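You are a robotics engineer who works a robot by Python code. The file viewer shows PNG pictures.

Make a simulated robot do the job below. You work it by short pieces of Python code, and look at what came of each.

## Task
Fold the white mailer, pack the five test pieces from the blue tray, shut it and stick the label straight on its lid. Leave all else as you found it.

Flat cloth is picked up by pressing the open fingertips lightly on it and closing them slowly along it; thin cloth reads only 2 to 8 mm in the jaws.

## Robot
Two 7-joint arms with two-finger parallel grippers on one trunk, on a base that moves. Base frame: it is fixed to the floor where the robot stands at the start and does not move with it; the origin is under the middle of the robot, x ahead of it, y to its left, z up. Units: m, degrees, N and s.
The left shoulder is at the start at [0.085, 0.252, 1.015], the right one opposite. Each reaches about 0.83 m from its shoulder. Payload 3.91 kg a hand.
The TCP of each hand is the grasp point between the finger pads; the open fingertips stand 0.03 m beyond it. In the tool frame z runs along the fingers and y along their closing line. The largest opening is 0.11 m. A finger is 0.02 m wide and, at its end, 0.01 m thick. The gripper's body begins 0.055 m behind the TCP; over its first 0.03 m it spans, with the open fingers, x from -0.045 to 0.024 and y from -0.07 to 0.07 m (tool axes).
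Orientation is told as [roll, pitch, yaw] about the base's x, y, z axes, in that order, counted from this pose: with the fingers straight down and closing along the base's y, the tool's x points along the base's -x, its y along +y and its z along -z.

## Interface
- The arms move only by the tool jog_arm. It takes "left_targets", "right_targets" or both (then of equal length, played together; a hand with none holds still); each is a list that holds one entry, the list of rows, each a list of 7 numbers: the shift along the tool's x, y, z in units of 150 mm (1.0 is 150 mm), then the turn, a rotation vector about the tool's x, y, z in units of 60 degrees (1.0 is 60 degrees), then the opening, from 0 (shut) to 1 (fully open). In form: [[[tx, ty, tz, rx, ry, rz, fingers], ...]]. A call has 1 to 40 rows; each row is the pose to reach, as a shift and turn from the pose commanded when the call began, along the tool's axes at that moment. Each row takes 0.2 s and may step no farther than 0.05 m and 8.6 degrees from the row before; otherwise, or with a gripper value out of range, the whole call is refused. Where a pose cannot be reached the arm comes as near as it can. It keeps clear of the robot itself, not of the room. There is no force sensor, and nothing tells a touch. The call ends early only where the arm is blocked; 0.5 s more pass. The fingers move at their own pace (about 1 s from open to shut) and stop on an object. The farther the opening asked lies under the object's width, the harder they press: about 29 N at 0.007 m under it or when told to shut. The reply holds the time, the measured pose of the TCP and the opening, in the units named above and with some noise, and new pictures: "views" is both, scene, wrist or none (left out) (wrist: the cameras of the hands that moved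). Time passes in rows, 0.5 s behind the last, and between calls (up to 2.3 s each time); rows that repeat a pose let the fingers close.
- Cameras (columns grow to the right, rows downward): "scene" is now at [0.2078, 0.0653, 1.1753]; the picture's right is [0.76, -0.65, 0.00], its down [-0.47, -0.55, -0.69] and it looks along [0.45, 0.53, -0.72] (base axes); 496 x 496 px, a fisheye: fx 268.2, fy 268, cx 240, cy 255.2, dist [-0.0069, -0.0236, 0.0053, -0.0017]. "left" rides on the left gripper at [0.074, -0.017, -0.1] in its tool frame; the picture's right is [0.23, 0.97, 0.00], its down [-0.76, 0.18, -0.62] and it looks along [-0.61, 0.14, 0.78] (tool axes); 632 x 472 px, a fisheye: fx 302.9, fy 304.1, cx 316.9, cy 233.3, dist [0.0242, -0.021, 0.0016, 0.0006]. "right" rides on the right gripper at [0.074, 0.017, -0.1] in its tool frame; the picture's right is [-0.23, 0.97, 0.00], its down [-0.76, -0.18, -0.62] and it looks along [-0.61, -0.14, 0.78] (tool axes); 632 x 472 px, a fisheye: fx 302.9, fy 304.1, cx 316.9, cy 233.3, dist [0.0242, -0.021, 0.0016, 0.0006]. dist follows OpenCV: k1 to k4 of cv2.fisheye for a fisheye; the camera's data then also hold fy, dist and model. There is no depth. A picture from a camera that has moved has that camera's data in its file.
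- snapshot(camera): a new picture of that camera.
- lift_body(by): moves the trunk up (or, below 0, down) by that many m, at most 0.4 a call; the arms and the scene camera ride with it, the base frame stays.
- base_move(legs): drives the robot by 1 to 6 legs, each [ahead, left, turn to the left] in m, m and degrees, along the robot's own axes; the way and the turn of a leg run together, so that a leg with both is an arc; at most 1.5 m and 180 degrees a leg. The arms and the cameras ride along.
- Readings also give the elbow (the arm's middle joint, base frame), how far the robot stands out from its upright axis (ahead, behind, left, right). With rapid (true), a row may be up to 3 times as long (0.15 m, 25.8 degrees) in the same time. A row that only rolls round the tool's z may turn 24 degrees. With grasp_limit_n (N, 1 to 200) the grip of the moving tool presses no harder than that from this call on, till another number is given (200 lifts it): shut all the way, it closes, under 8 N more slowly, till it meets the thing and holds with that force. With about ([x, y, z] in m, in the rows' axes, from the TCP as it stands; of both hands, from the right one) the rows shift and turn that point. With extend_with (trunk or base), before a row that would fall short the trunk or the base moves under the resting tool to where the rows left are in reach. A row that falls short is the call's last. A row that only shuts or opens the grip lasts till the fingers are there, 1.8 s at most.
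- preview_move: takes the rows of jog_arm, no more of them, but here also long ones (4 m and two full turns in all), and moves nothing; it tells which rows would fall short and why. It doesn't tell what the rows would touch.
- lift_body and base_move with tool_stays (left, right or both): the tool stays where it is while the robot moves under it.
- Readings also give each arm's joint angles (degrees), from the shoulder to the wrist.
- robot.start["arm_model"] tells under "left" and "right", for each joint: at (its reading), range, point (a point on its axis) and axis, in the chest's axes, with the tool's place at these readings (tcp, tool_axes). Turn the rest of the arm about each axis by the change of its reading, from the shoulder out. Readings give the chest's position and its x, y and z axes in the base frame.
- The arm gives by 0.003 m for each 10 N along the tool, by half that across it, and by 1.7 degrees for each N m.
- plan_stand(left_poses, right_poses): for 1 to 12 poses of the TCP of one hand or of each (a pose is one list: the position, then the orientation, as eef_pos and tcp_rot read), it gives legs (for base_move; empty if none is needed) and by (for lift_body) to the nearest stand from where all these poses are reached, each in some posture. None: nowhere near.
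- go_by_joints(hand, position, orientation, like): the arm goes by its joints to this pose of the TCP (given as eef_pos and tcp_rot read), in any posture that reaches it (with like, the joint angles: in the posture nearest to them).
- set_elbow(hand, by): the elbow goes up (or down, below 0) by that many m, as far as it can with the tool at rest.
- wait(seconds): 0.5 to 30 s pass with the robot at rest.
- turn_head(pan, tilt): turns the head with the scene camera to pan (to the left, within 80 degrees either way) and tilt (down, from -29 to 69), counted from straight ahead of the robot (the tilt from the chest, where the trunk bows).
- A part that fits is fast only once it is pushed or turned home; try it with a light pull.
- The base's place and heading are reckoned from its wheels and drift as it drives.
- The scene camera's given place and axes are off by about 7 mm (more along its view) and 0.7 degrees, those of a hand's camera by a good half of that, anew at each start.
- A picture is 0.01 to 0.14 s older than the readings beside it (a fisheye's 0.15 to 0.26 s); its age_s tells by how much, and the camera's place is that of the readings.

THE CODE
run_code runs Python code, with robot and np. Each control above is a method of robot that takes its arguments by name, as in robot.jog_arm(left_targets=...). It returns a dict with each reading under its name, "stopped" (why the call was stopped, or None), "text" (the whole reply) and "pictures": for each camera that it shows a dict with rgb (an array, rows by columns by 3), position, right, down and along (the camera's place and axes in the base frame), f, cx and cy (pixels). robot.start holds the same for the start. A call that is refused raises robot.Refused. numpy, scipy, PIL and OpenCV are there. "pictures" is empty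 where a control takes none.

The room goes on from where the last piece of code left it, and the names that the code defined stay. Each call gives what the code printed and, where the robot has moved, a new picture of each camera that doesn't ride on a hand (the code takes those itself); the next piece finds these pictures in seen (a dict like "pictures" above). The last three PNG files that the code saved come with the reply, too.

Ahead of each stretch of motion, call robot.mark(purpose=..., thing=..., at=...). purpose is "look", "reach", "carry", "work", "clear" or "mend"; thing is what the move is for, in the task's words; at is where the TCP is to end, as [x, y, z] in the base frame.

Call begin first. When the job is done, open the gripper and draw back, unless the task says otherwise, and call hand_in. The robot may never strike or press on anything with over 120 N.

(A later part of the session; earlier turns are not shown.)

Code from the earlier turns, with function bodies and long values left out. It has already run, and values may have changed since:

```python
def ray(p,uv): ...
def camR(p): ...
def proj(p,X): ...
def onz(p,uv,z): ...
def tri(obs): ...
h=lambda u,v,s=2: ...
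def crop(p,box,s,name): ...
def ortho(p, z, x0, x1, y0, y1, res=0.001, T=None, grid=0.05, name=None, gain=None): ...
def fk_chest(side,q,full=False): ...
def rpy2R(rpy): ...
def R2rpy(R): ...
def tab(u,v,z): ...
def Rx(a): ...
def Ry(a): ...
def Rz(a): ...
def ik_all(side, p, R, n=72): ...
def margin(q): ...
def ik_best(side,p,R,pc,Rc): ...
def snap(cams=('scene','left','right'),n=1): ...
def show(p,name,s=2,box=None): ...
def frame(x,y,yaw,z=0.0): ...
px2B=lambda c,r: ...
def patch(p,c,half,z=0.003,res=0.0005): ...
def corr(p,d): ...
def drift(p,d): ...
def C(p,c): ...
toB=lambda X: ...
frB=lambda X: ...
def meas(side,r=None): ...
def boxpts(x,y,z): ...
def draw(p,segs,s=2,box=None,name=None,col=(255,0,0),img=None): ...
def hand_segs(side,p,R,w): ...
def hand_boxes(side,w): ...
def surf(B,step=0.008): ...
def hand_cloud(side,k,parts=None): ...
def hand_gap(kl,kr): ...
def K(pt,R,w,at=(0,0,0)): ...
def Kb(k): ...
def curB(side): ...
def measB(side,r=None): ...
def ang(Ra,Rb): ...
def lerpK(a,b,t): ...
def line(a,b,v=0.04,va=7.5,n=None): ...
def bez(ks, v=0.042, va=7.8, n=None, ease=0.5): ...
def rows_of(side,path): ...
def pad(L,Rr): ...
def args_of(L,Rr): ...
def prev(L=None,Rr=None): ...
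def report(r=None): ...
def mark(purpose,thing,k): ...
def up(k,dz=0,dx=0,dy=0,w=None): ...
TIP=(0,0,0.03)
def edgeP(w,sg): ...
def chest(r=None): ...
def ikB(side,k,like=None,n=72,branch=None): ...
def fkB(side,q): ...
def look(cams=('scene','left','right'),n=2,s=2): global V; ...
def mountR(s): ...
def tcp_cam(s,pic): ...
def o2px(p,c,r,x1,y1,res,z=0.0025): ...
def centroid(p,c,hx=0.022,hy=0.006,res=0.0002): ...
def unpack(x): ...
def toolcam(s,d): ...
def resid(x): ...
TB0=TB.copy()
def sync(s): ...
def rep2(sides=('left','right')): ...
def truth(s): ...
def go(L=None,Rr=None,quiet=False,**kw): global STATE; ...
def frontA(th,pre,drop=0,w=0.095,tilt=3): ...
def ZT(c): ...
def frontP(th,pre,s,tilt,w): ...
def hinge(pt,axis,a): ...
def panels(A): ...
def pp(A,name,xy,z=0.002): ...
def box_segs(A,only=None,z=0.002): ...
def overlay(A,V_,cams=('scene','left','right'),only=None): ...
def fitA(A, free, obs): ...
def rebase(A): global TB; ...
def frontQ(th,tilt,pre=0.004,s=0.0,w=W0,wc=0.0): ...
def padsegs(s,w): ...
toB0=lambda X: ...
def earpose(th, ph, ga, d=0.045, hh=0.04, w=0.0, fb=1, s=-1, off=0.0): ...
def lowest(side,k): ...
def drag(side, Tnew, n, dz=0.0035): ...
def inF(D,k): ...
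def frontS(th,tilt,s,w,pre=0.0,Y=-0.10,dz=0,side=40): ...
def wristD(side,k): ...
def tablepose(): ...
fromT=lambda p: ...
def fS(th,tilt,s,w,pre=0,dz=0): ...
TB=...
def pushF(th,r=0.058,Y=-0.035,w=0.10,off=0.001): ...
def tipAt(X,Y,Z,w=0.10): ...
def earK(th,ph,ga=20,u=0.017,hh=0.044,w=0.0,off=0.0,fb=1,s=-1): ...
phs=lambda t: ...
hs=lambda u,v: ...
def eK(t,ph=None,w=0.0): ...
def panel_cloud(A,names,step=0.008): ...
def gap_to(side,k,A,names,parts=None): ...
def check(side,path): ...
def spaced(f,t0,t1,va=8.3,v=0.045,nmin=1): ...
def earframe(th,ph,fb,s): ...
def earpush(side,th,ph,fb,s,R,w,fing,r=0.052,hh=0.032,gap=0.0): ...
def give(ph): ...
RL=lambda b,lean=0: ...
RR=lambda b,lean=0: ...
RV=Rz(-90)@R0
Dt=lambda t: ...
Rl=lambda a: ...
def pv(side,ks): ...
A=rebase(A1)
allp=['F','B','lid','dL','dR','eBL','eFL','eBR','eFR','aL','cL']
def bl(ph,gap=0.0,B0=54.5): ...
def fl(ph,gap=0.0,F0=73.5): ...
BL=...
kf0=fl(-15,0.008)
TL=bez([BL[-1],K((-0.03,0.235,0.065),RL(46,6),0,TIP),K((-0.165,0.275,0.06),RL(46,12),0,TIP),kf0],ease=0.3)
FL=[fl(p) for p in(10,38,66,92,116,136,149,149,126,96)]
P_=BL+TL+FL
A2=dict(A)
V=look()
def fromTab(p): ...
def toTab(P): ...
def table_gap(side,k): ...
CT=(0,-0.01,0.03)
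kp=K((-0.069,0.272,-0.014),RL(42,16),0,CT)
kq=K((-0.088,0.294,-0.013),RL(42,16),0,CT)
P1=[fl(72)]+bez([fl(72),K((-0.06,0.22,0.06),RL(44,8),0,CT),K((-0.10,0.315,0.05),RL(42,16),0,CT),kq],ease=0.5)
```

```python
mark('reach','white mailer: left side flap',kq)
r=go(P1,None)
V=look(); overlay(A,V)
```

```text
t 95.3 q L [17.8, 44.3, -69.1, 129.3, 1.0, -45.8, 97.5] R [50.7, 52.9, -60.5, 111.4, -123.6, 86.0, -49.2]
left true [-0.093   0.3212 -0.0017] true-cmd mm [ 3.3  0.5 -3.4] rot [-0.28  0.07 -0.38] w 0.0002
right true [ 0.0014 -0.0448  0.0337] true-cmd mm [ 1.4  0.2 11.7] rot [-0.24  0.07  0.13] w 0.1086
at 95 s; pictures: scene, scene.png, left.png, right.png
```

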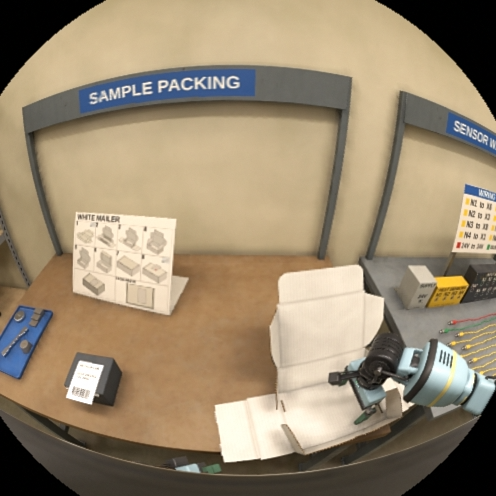

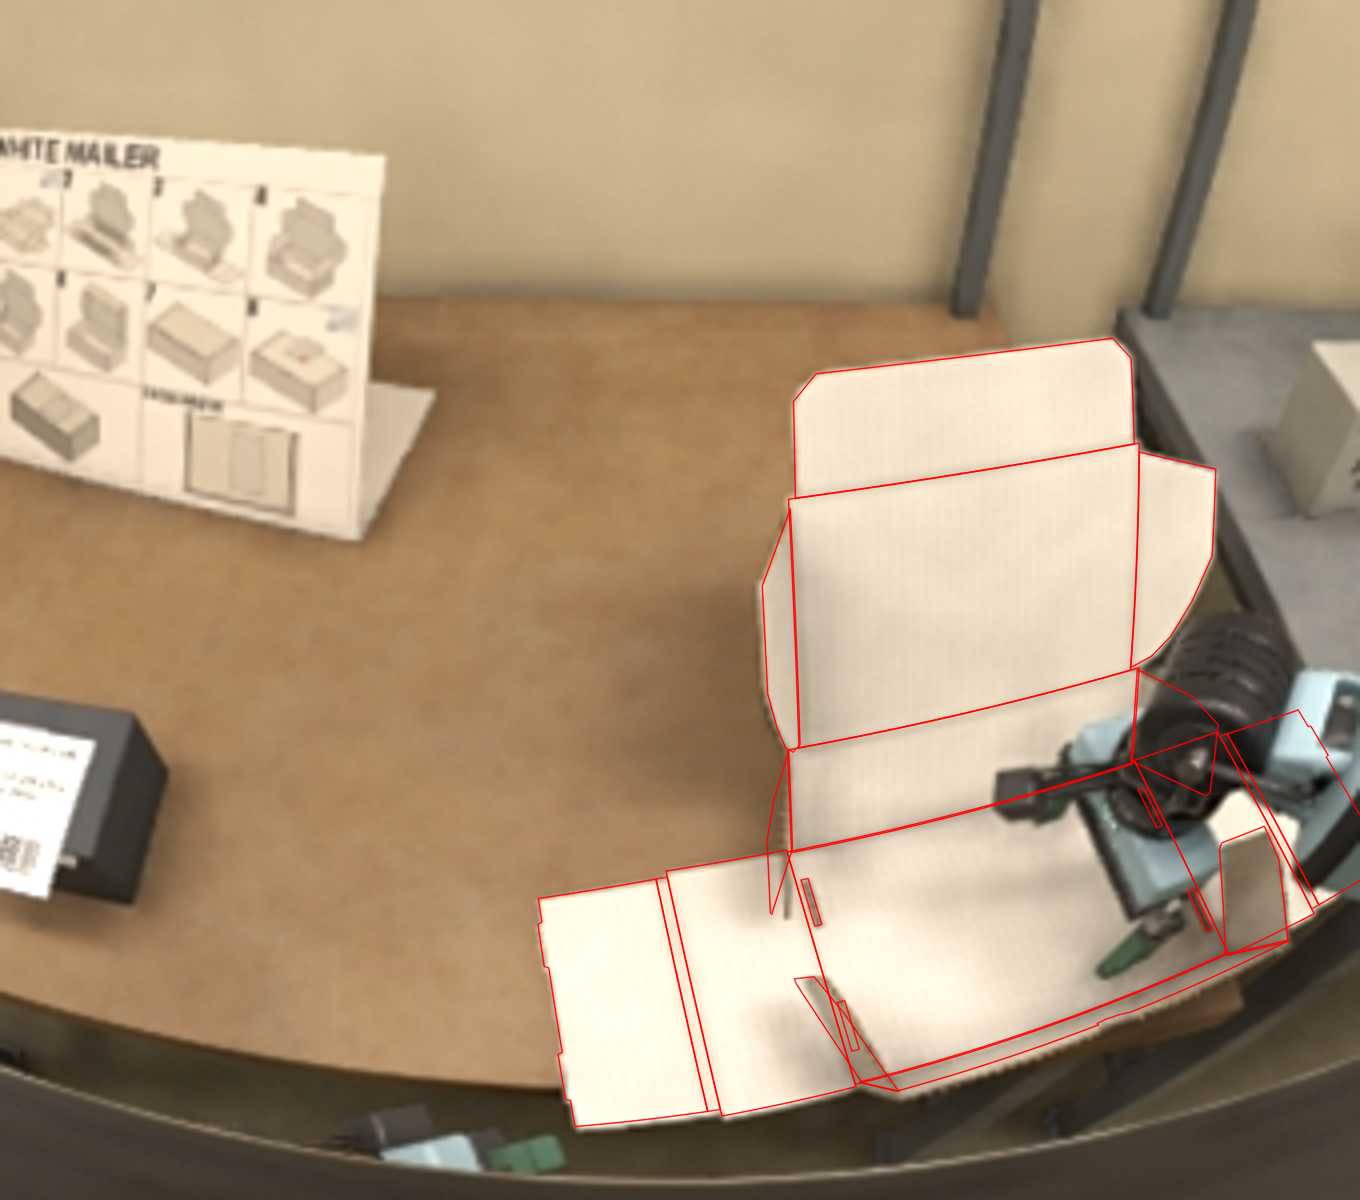

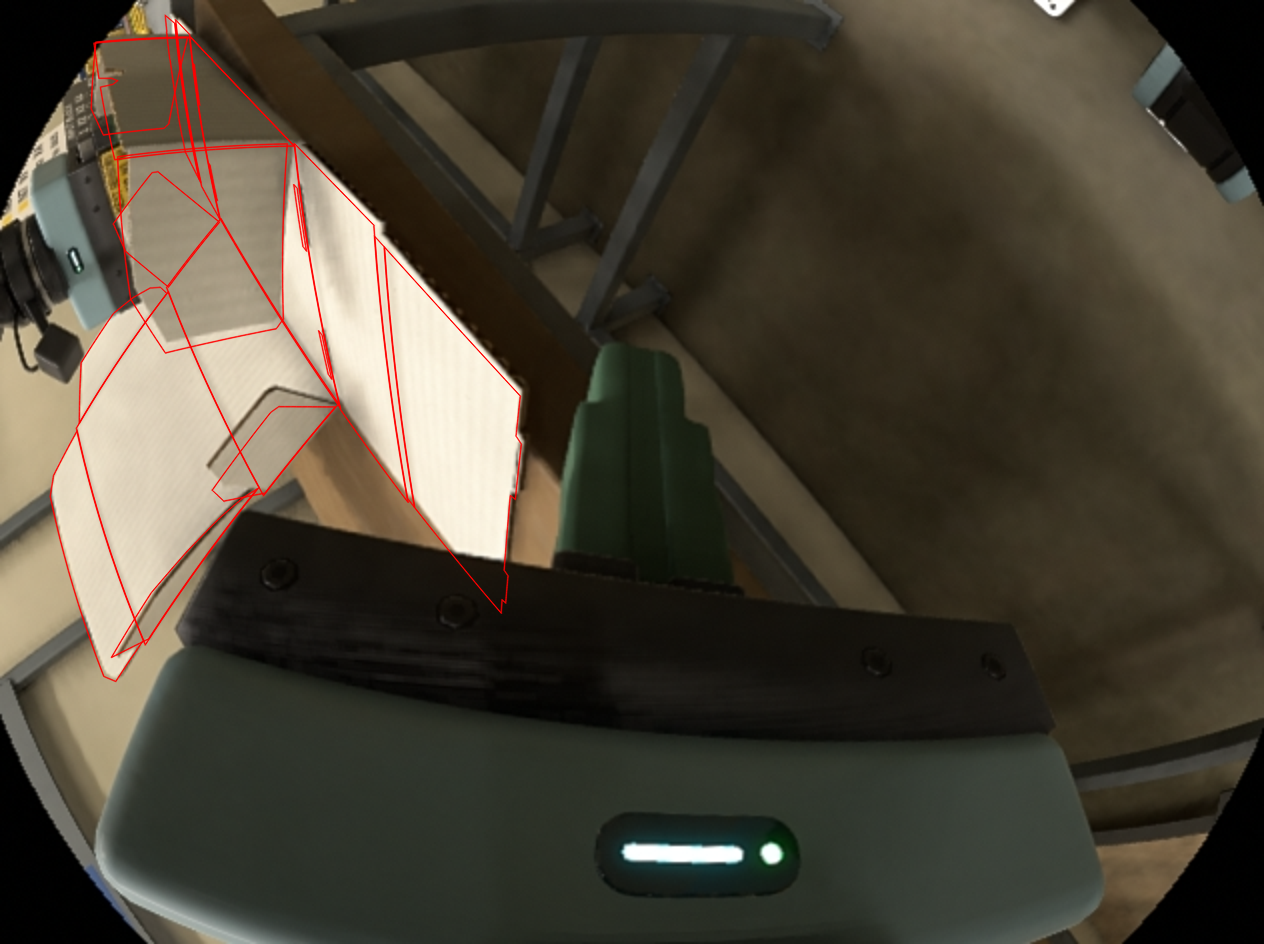

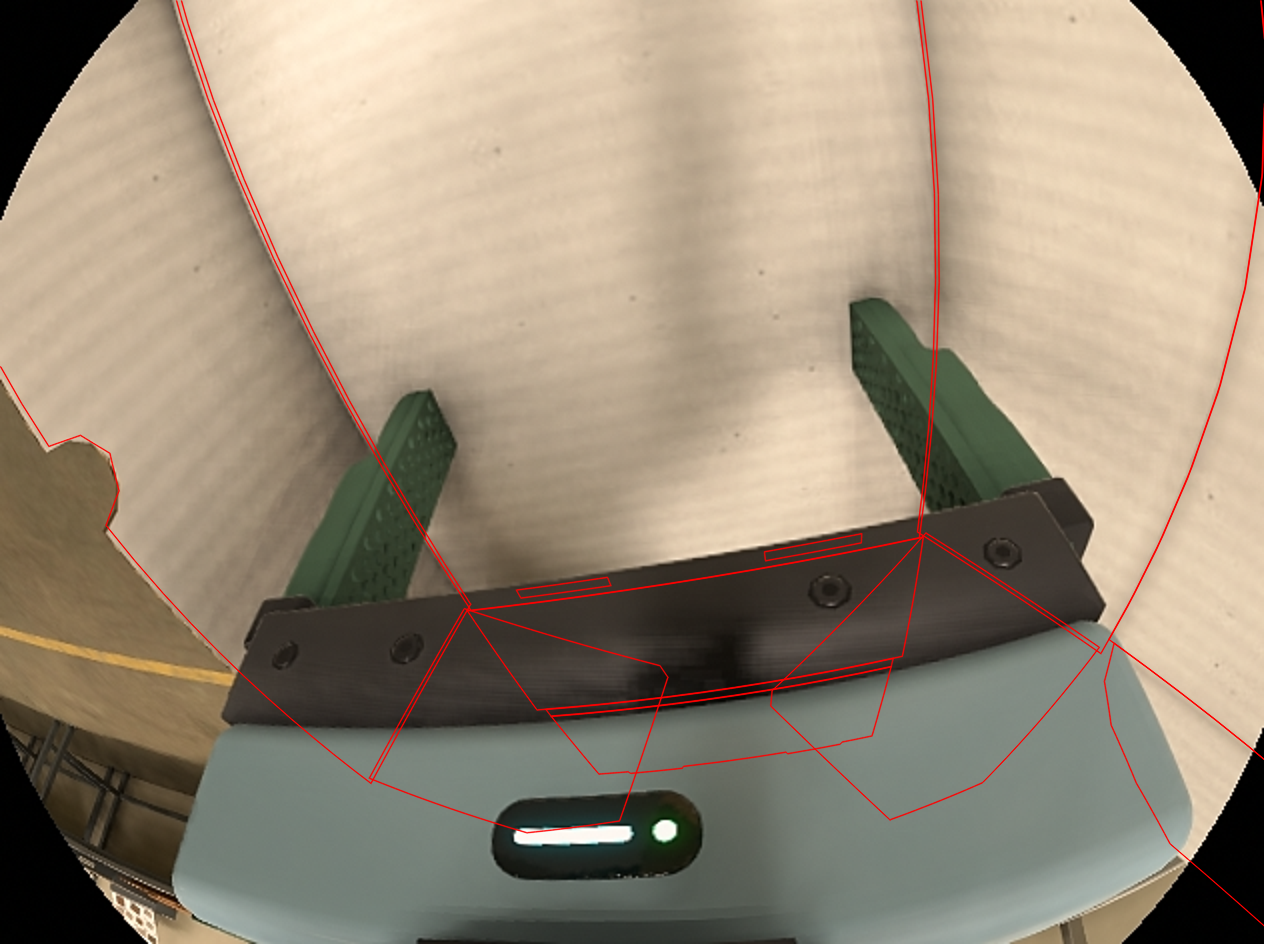

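```python
sync('left'); A['eBL']=76; A['eFL']=71
tab=[(-0.078,0.283,-0.016,42,16),(-0.069,0.271,-0.014,42,16),(-0.068,0.267,0.010,43,15),(-0.061,0.253,0.041,47,11),(-0.051,0.227,0.069,53,6),(-0.042,0.193,0.088,59,2),(-0.035,0.157,0.096,64,0),(-0.033,0.130,0.096,66,0),(-0.033,0.120,0.095,66,0)]
P2_=[K((x,y,z),RL(b,l),0,CT) for x,y,z,b,l in tab]
print(check('left',P2_),[round(table_gap('left',k),4) for k in P2_],[round(gap_to('left',k,A,['F','eFL','eBL','dL']),3) for k in P2_])
prev(P2_,None)
```

```text
[] [0.0205, 0.0096, 0.0099, 0.0277, 0.0526, 0.0632, 0.0614, 0.0575, 0.0565] [0.15, 0.136, 0.127, 0.109, 0.078, 0.044, 0.014, 0.003, 0.003]
rows 9 min hand gap 0.077 at 8
every row is in reach
at 95 s; pictures: scene
```

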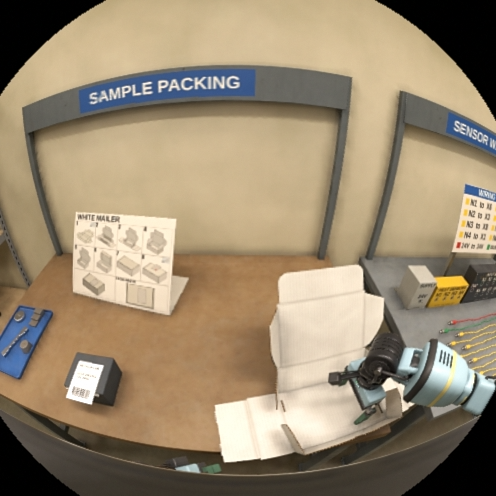

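```python
mark('work','white mailer: left side flap',P2_[-1])
r=go(P2_[:4],None)
V=look(); A.update(aL=15,bL=7,cL=7); overlay(A,V,cams=('scene','left'))
```

```text
t 96.6 q L [28.1, 41.2, -68.4, 132.9, 16.5, -50.6, 94.5] R [50.8, 52.9, -60.3, 111.4, -123.6, 86.1, -48.8]
left true [-0.0663  0.2822  0.0544] true-cmd mm [0.4 0.8 0.6] rot [0.19 0.   0.11] w 0.0002
right true [ 0.0027 -0.0452  0.0344] true-cmd mm [ 2.7 -0.2 12.4] rot [-0.29 -0.1  -0.37] w 0.1085
at 97 s; pictures: scene, right.png, scene.png, left.png
```

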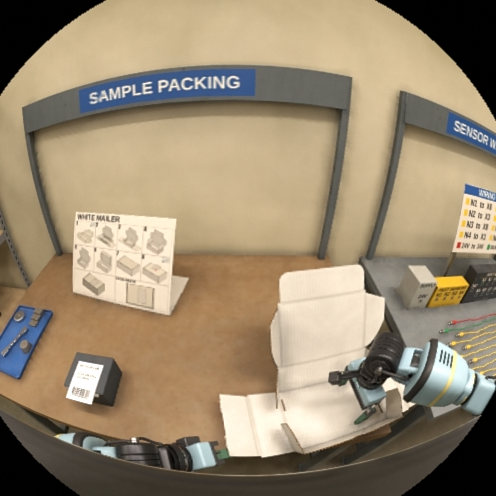

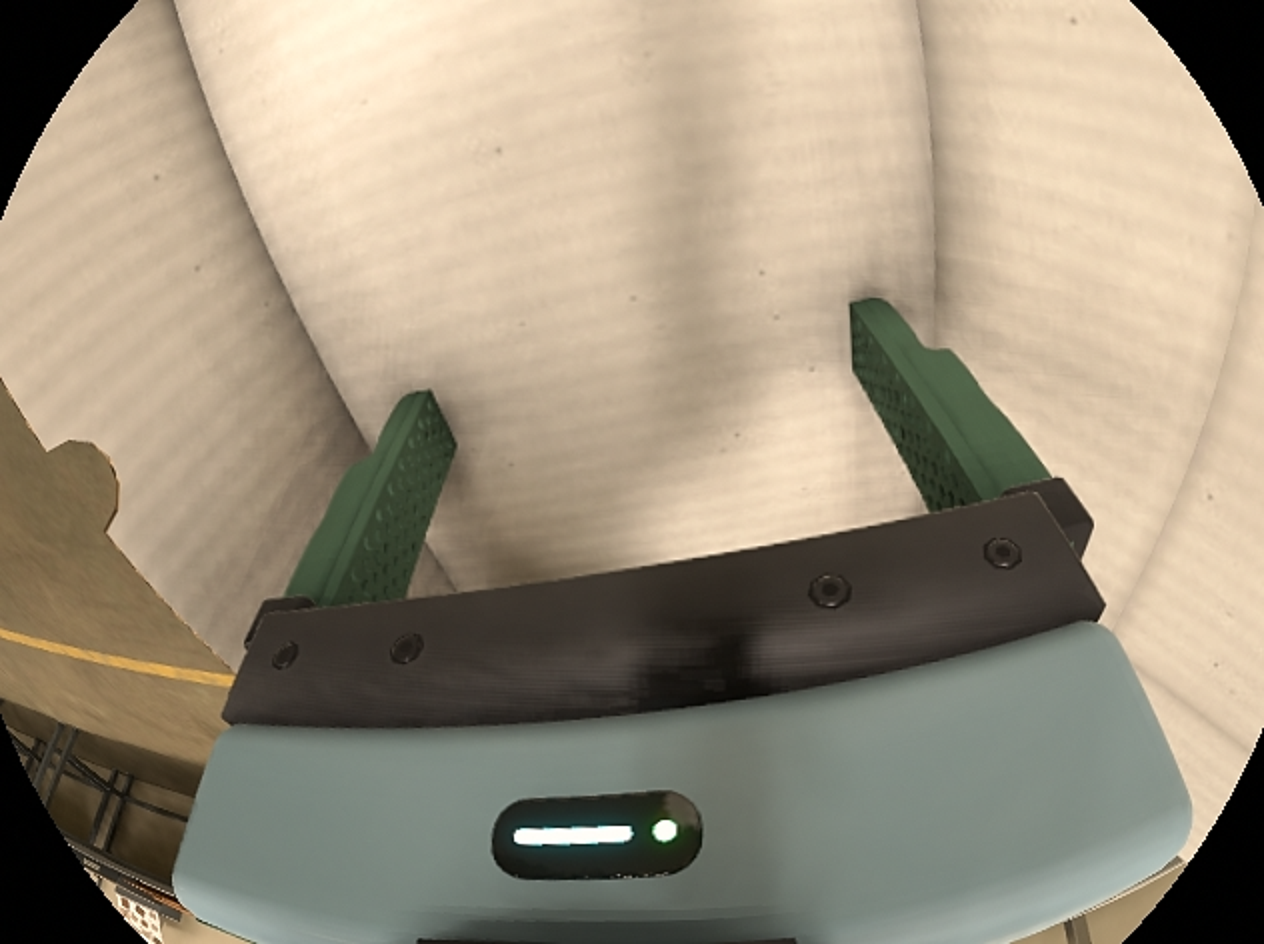

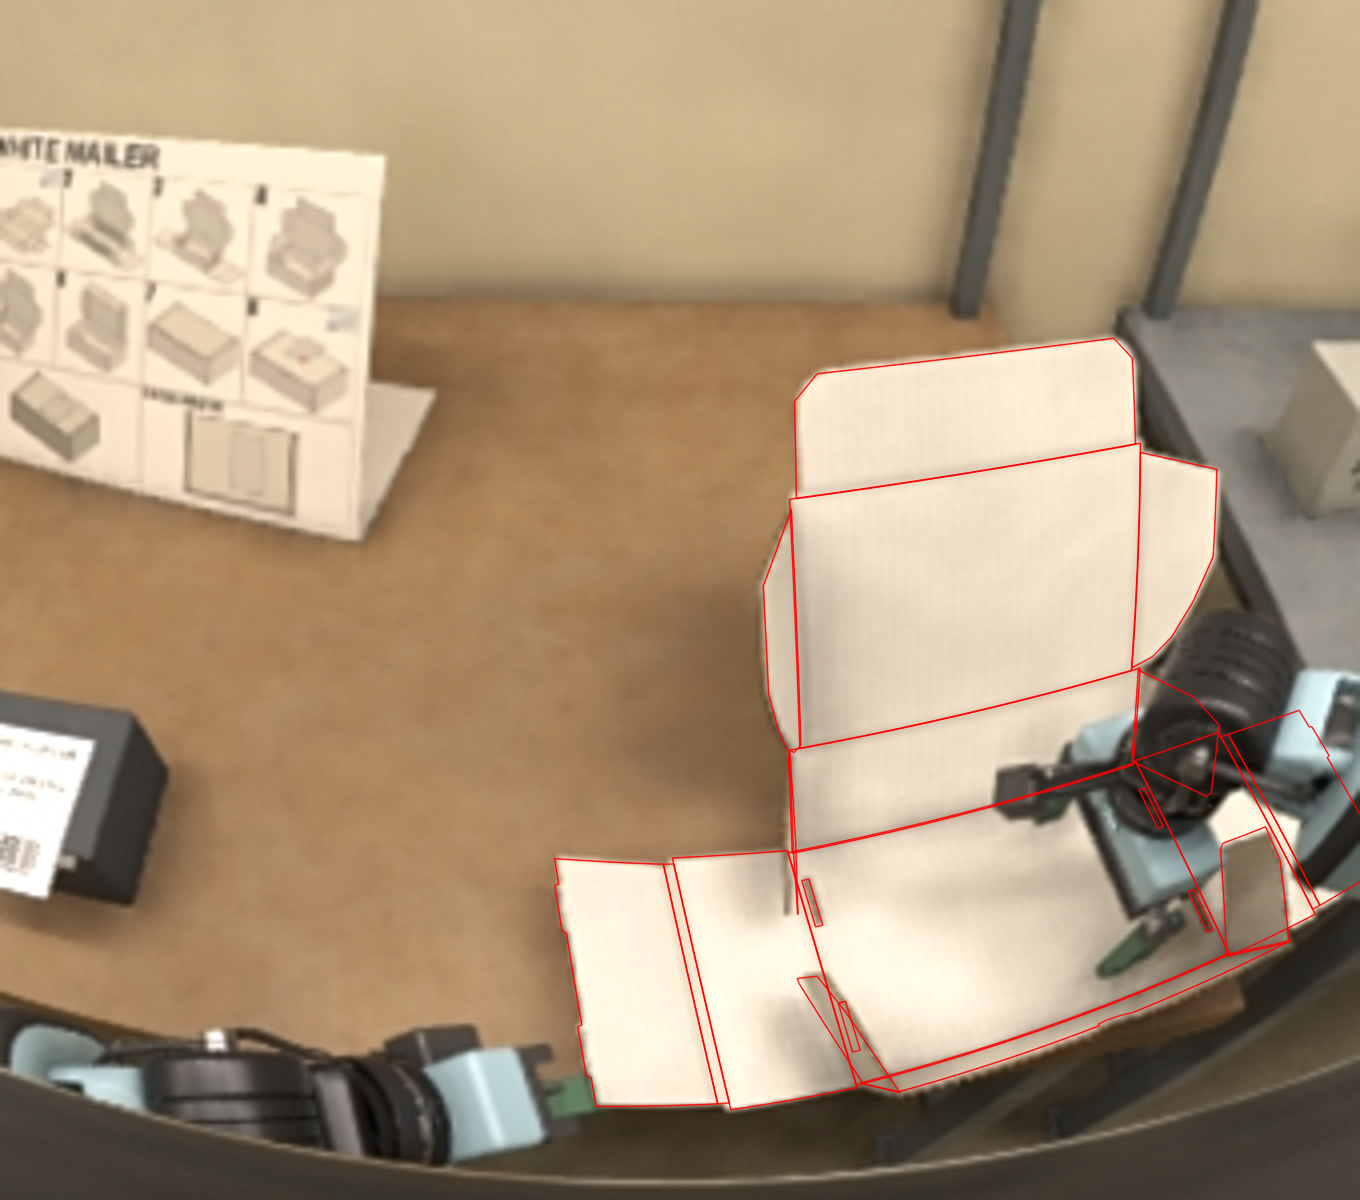

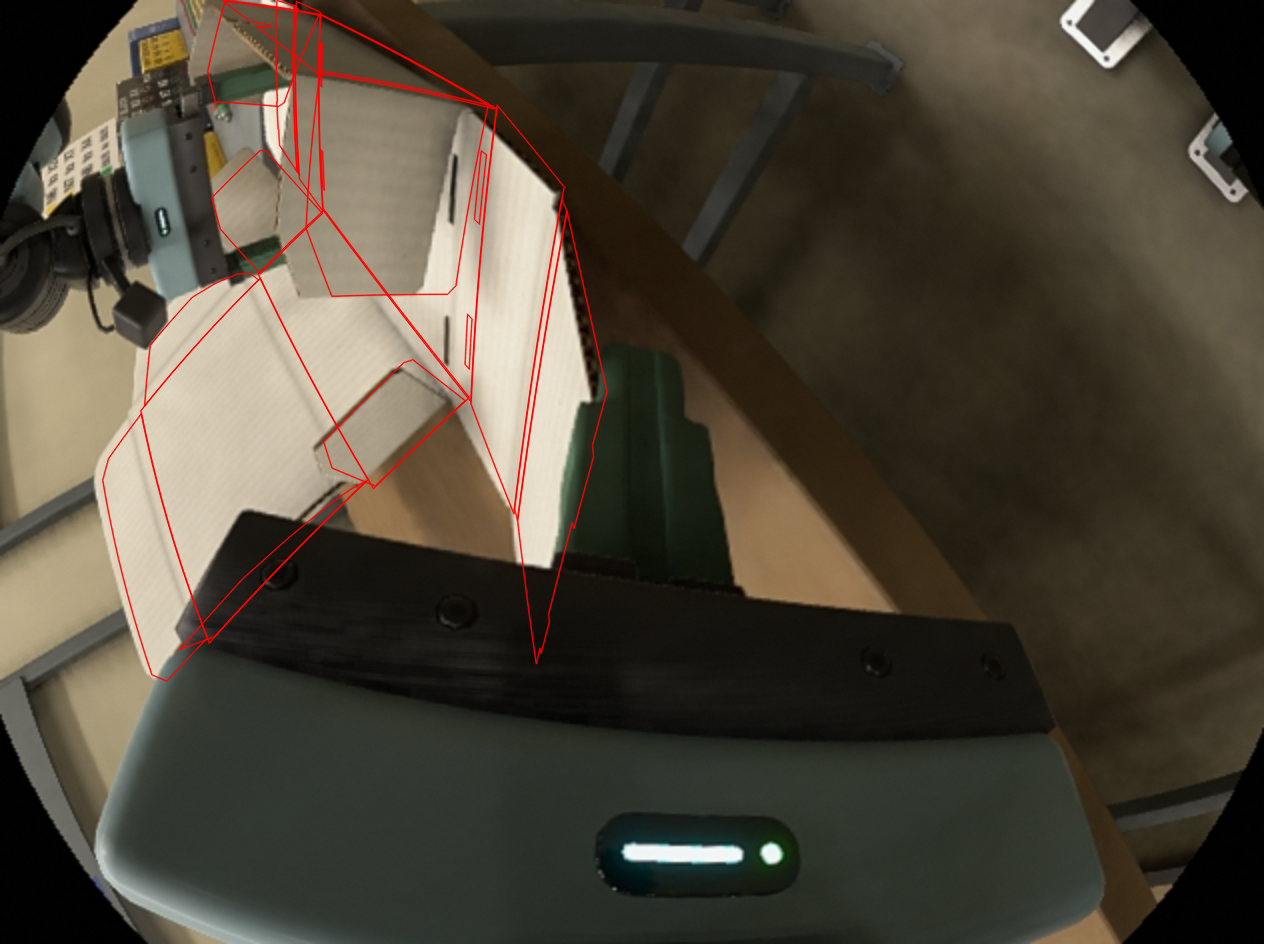

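```python
r=go(P2_[4:],None)
V=look(); A.update(aL=92,bL=10,cL=10,eFL=92,eBL=92); overlay(A,V)
```

```text
t 98.0 q L [44.0, 25.6, -72.7, 114.3, 41.6, -31.5, 83.9] R [50.8, 52.8, -60.4, 111.1, -123.7, 86.1, -49.0]
left true [-0.0306  0.15    0.1018] true-cmd mm [ 2.4 -1.4  3.8] rot [-0.14 -0.23 -0.05] w 0.0002
right true [ 0.0034 -0.0463  0.034 ] true-cmd mm [ 3.4 -1.3 12. ] rot [-0.39 -0.02 -0.28] w 0.1081
at 98 s; pictures: scene, scene.png, left.png, right.png
```

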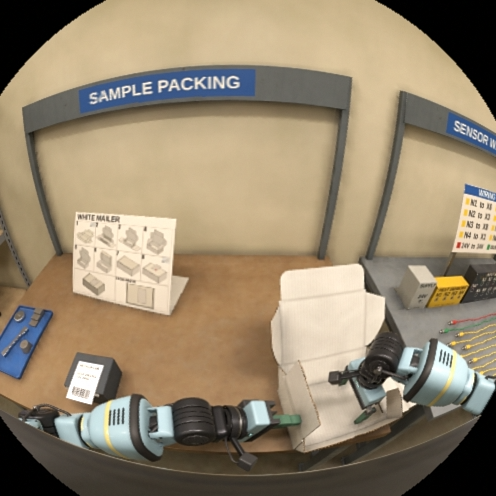

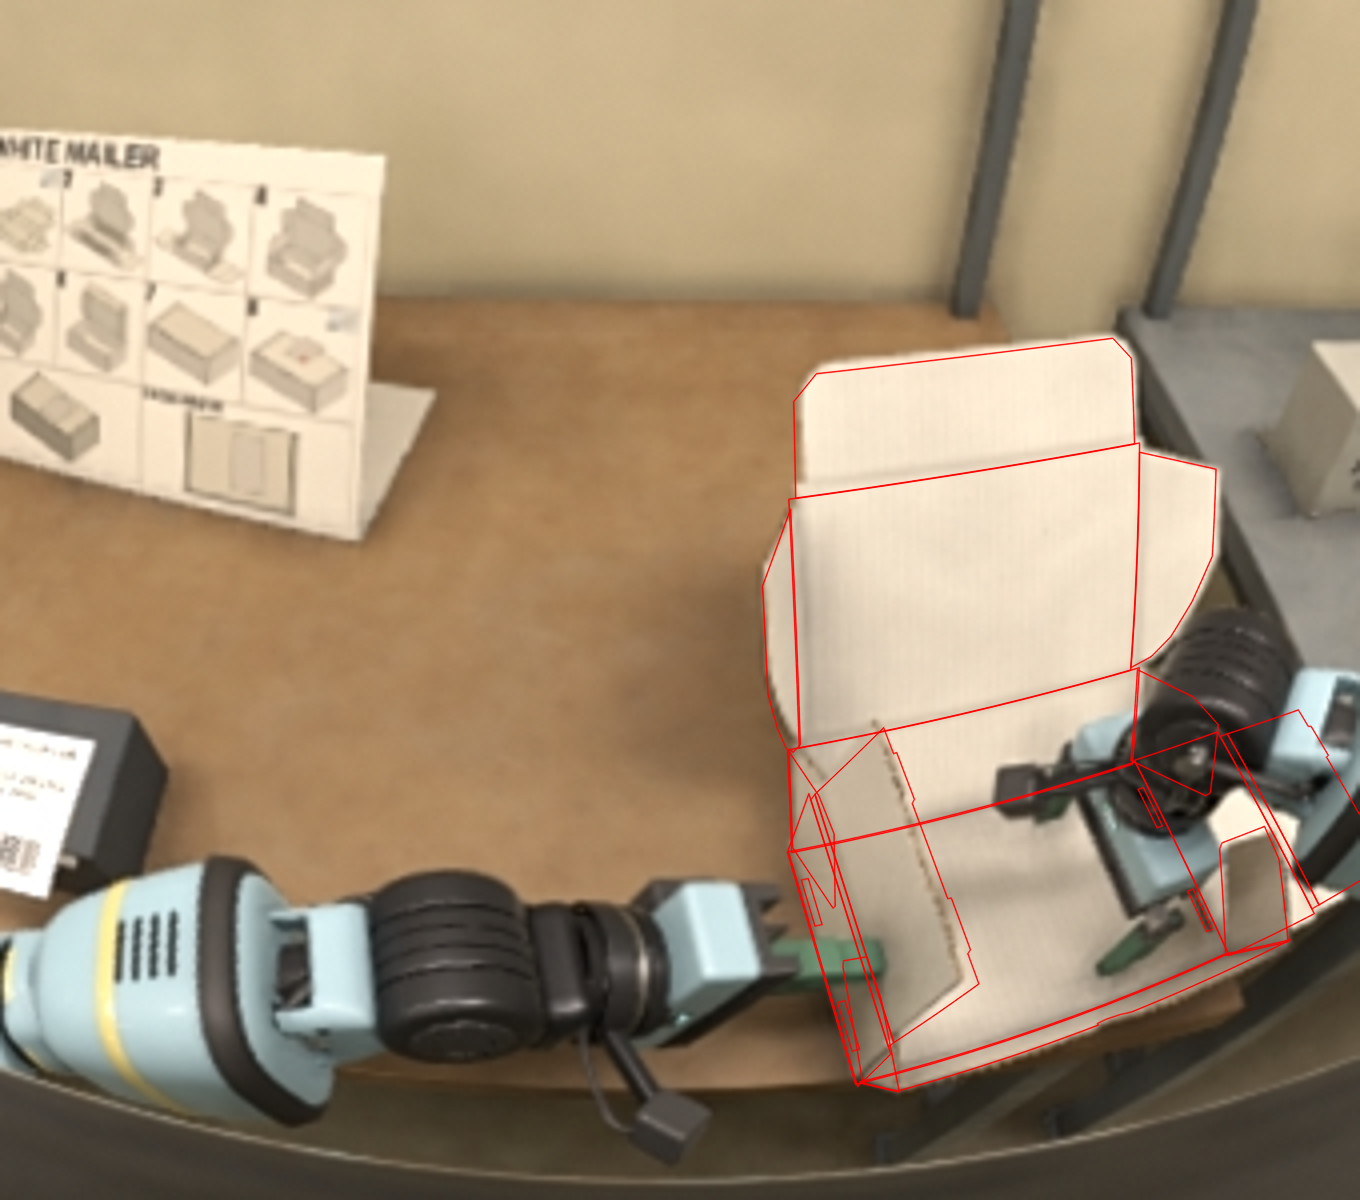

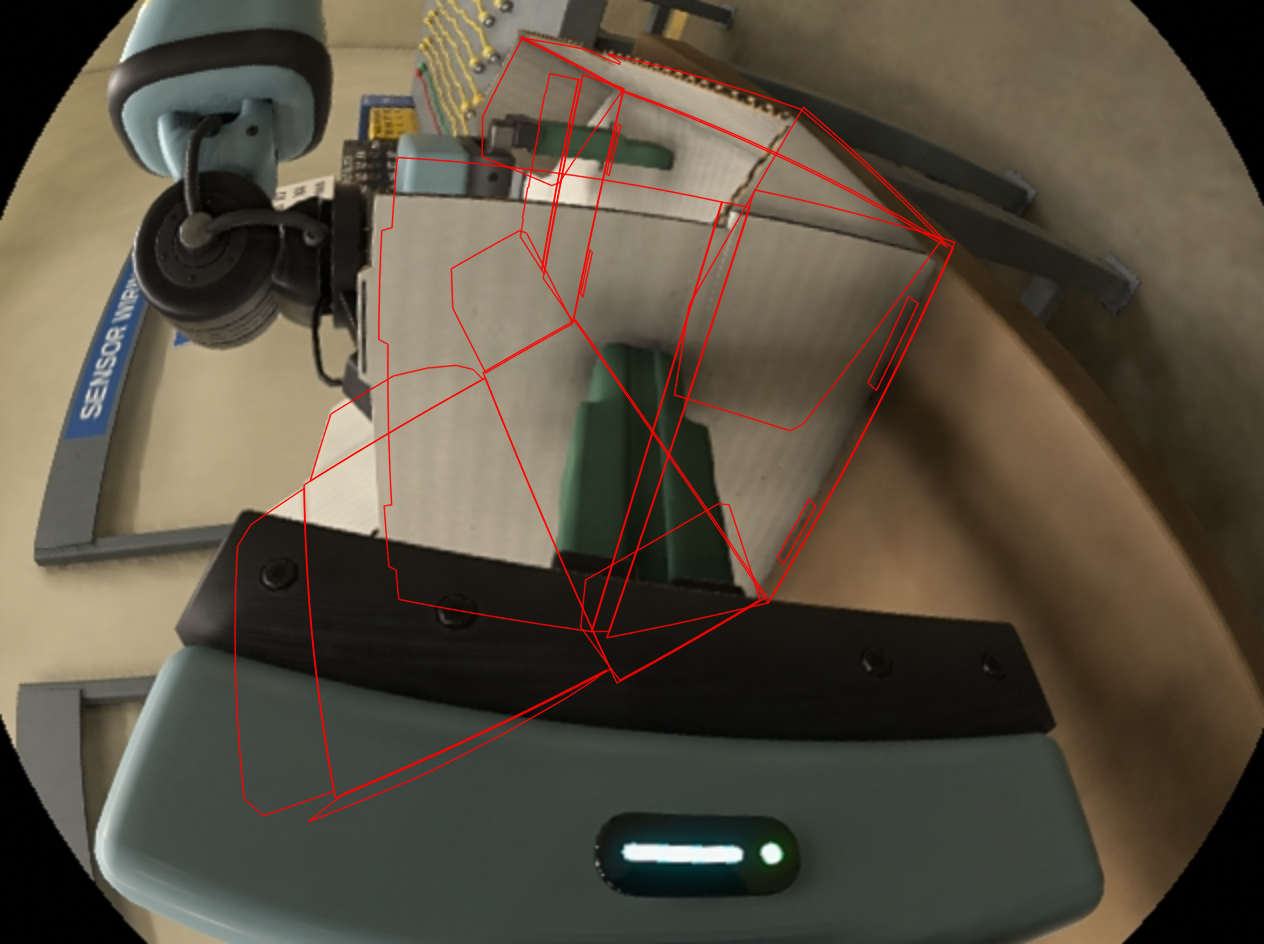

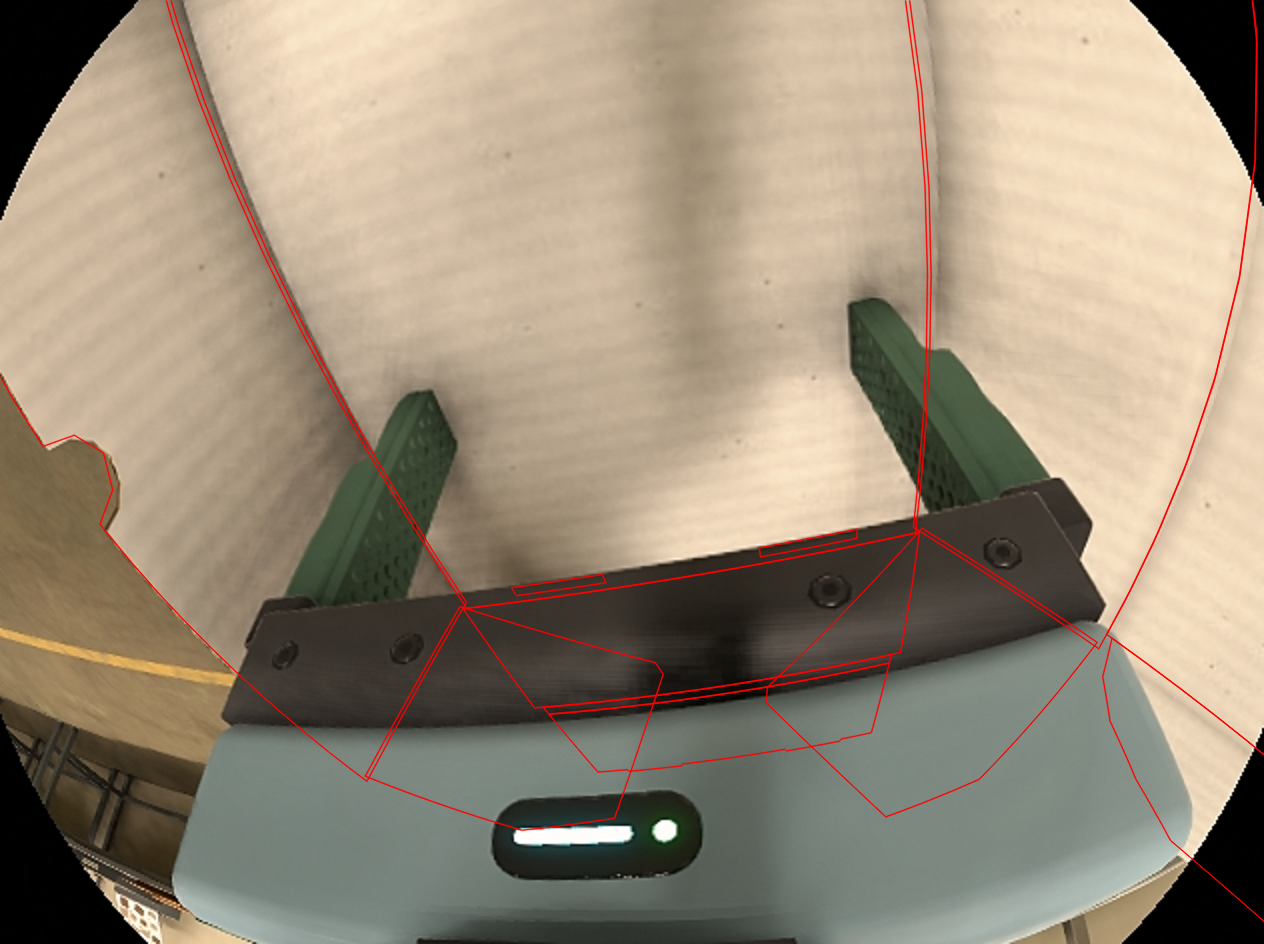

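```python
V=look(); rep2()
obs=[(V['left'],'aL',(-.083,.128,0.0),h(942,256)),(V['left'],'aL',(-.083,.2045,0.0),h(741,210)),(V['left'],'cL',(-.0757,.284,0.0),h(373,196)),
     (V['scene'],'cL',(-.0757,.284,0.001),hs(963,979)),(V['scene'],'cL',(.0757,.284,0.001),hs(875,719)),
     (V['left'],'F',(-.1567,.1253,0.001),h(791,118)),(V['left'],'F',(-.1567,-.1253,0.001),h(519,34)),
     (V['scene'],'lid',(.315,-.118),hs(1141,441)),(V['scene'],'lid',(.315,.118),hs(796,489)),
     (V['right'],'F',(-.1567,-.0105,0.002),h(108,531)),(V['right'],'F',(-.1567,.0105,0.002),h(49,449))]
A1=fitA(A,['x','y','yaw','aL','bL','F','B'],obs); overlay(A1,V)
```

```text
left true [-0.0306  0.15    0.1018] true-cmd mm [ 2.4 -1.4  3.8] rot [-0.14 -0.23 -0.05] w 0.0002
right true [ 0.0034 -0.0463  0.034 ] true-cmd mm [ 3.4 -1.3 12. ] rot [-0.39 -0.02 -0.28] w 0.1081
{'x': 0.0027, 'y': -0.0049, 'yaw': -1.4245, 'aL': 93.2874, 'bL': -2.0228, 'F': 70.4799, 'B': 54.2849} res [ 1.2  0.8 -0.2 -0.4  1.9 -1.  -1.7 -0.6 -1.4 -0.5  1.   0.9  1.1 -1.   0.3 -0.7  0.3 -0.8  0.3 -0.8  1.8  1.4]
at 98 s; pictures: scene.png, left.png, right.png
```

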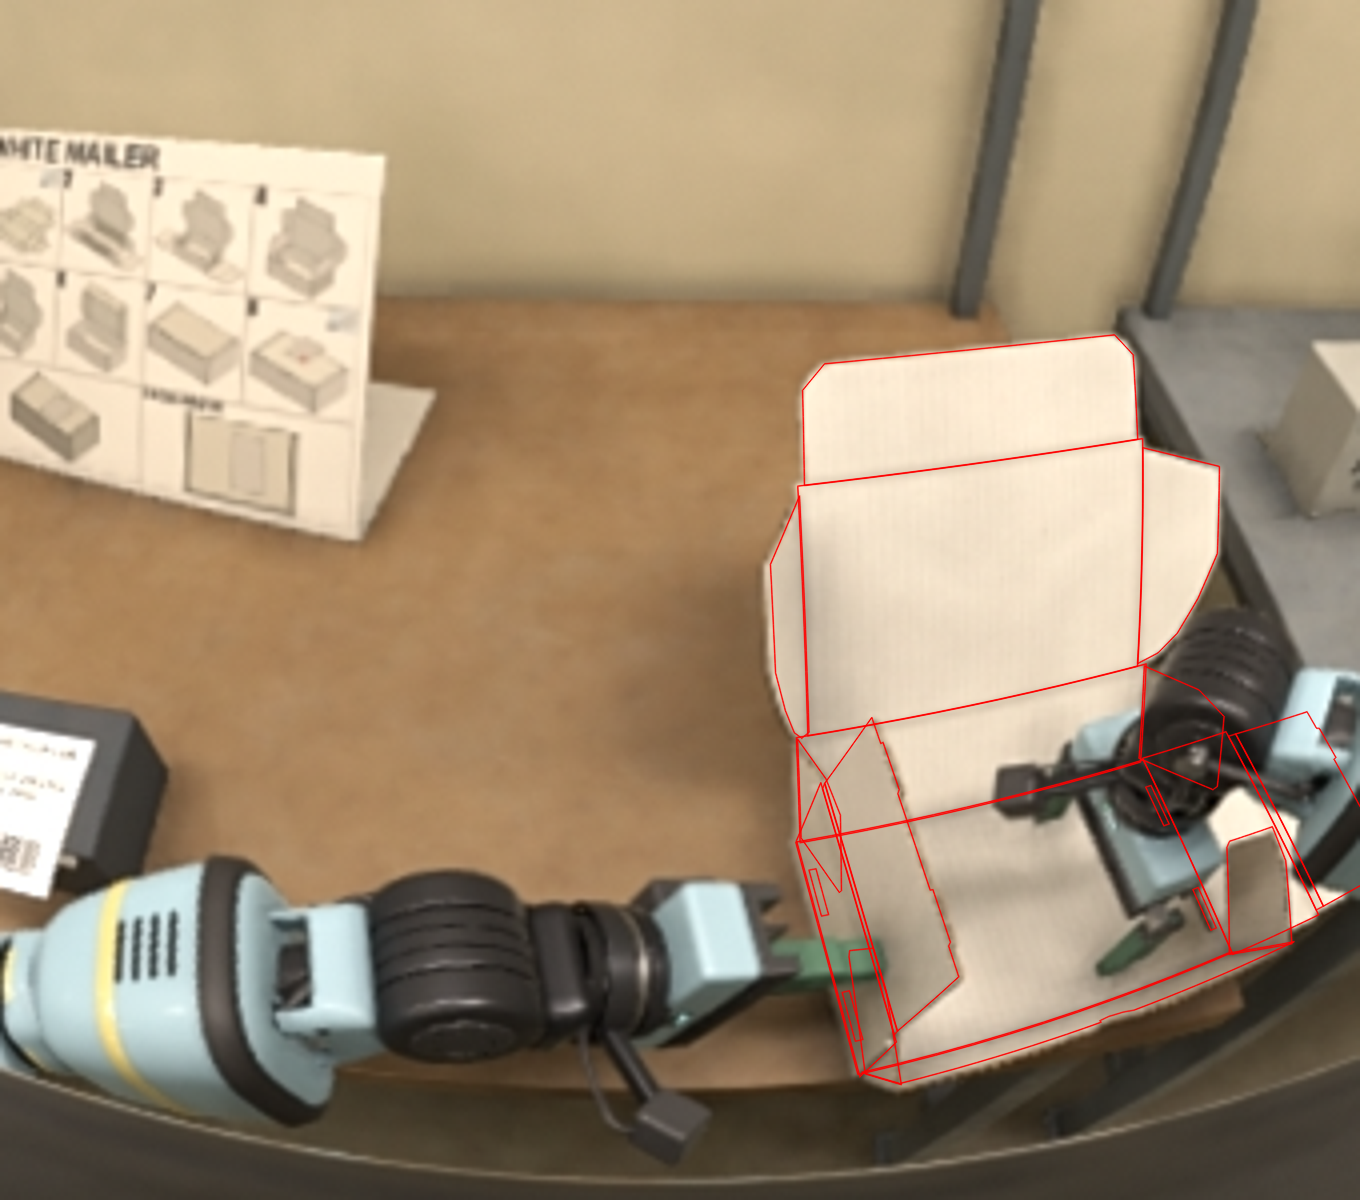

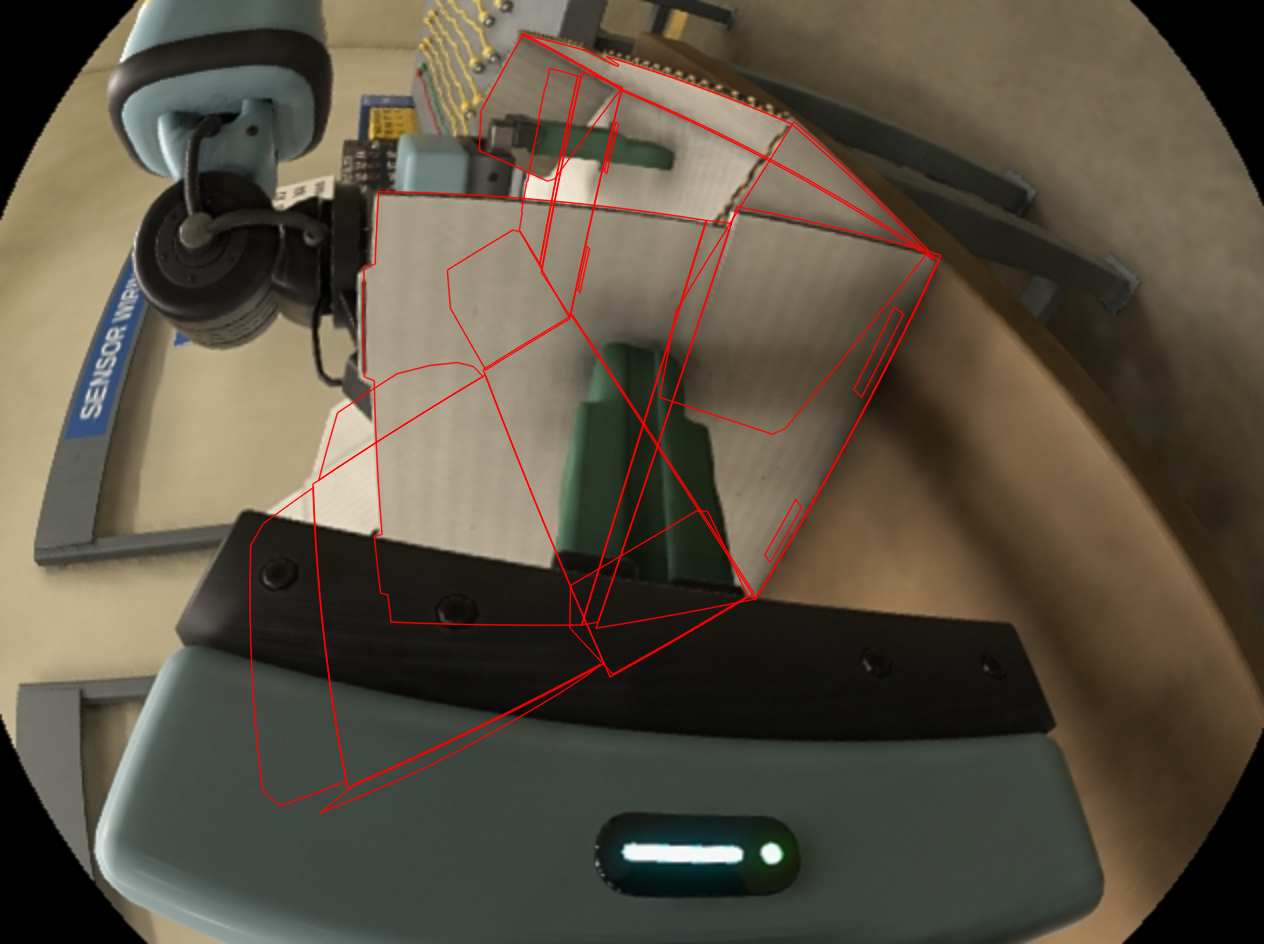

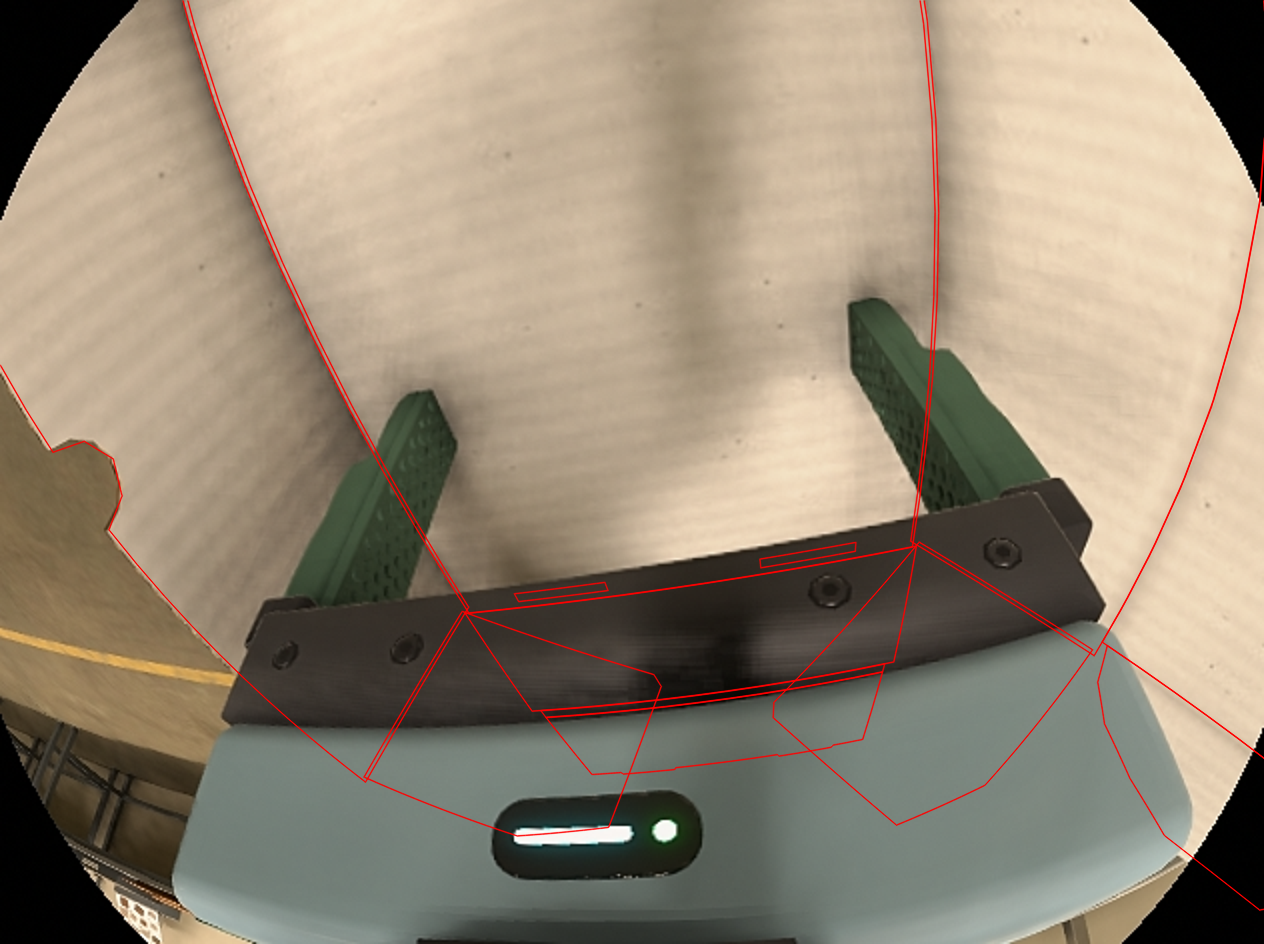

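```python
A1.update(aL=92,bL=4,cL=5); A=rebase(A1); tablepose()
def eartop(th,ph,fb,s=-1,d=0.054,hh=0.070):
    c,ew,ee,ne=earframe(th,ph,fb,s); return c+ew*hh+ee*d
def twoTips(pf,pb,wmax=0.11):
    y=pb-pf; D=np.linalg.norm(y); y=y/D; x=np.array([0,1.,0]); x=x-y*(x@y); x/=np.linalg.norm(x); R=np.stack([x,y,np.cross(x,y)],1)
    w=min(D-0.01,wmax); return K(pb-y*(w+0.01)/2,R,w,TIP)
print(eartop(A['B'],79,1),eartop(A['F'],77,-1))
kL=curB('left'); kR=curB('right'); print(kL[0]+kL[1]@np.array(CT),kR)
Lb=[K((-0.035,y,z),RL(b,0),0,CT) for y,z,b in[(0.152,0.100,65),(0.188,0.099,63),(0.216,0.092,61),(0.228,0.088,60)]]
kh=twoTips(np.array([-0.039,-0.1365,0.098]),np.array([0.081,-0.1365,0.098]))
Rb=[kR,kR,kR]+bez([kR,K((0,-0.045,0.125),RV,0.11,TIP),K((0.01,-0.09,0.125),RV,0.11,TIP),kh],n=6)
print(check('left',Lb),check('right',Rb),[round(gap_to('right',k,A,['F','B','eFR','eBR','dR','lid']),3) for k in Rb])
prev(Lb,Rb)
```

```text
box in table frame [-0.0918 -0.2439] 8.66
[ 0.0793 -0.1356  0.0888] [-0.0553 -0.1374  0.0846]
[-0.0388  0.124   0.095 ] (array([-0.0017, -0.0401,  0.022 ]), array([[-0.0249,  0.9997,  0.    ],
       [ 0.9997,  0.0249,  0.    ],
       [ 0.    ,  0.    , -1.    ]]), 0.11)
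[] [] [0.014, 0.014, 0.014, 0.022, 0.036, 0.051, 0.039, 0.016, 0.009]
rows 9 min hand gap 0.098 at 0
every row is in reach
at 98 s; pictures: scene
```

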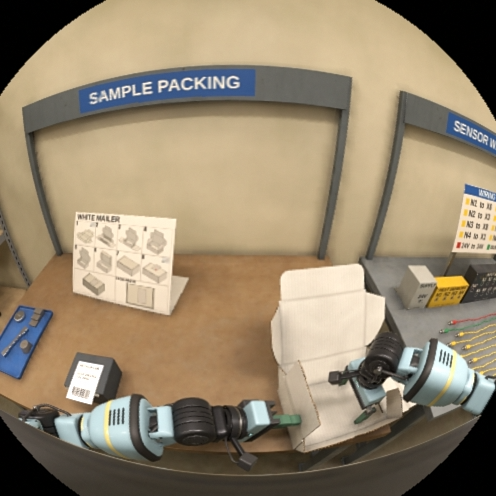

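```python
kh=up(kh,0.003)
Rb=[kR,kR,kR]+bez([kR,K((0,-0.045,0.128),RV,0.11,TIP),K((0.01,-0.09,0.128),RV,0.11,TIP),kh],n=6)
print(check('right',Rb))
mark('reach','white mailer: right ears, to hold the walls upright',kh)
r=go(Lb,Rb)
```

```text
[]
t 101.0 q L [47.0, 44.0, -75.1, 124.8, 50.9, -30.3, 79.9] R [58.5, 63.8, -51.8, 109.5, -109.4, 91.8, -60.8]
left true [-0.0339  0.2578  0.0961] true-cmd mm [ 1.1 -1.1  1.8] rot [0.18 0.01 0.28] w 0.0002
right true [ 0.0204 -0.135   0.1333] true-cmd mm [-0.6  1.5  2.3] rot [-0.31 -0.31  0.52] w 0.1083
at 101 s; pictures: scene
```

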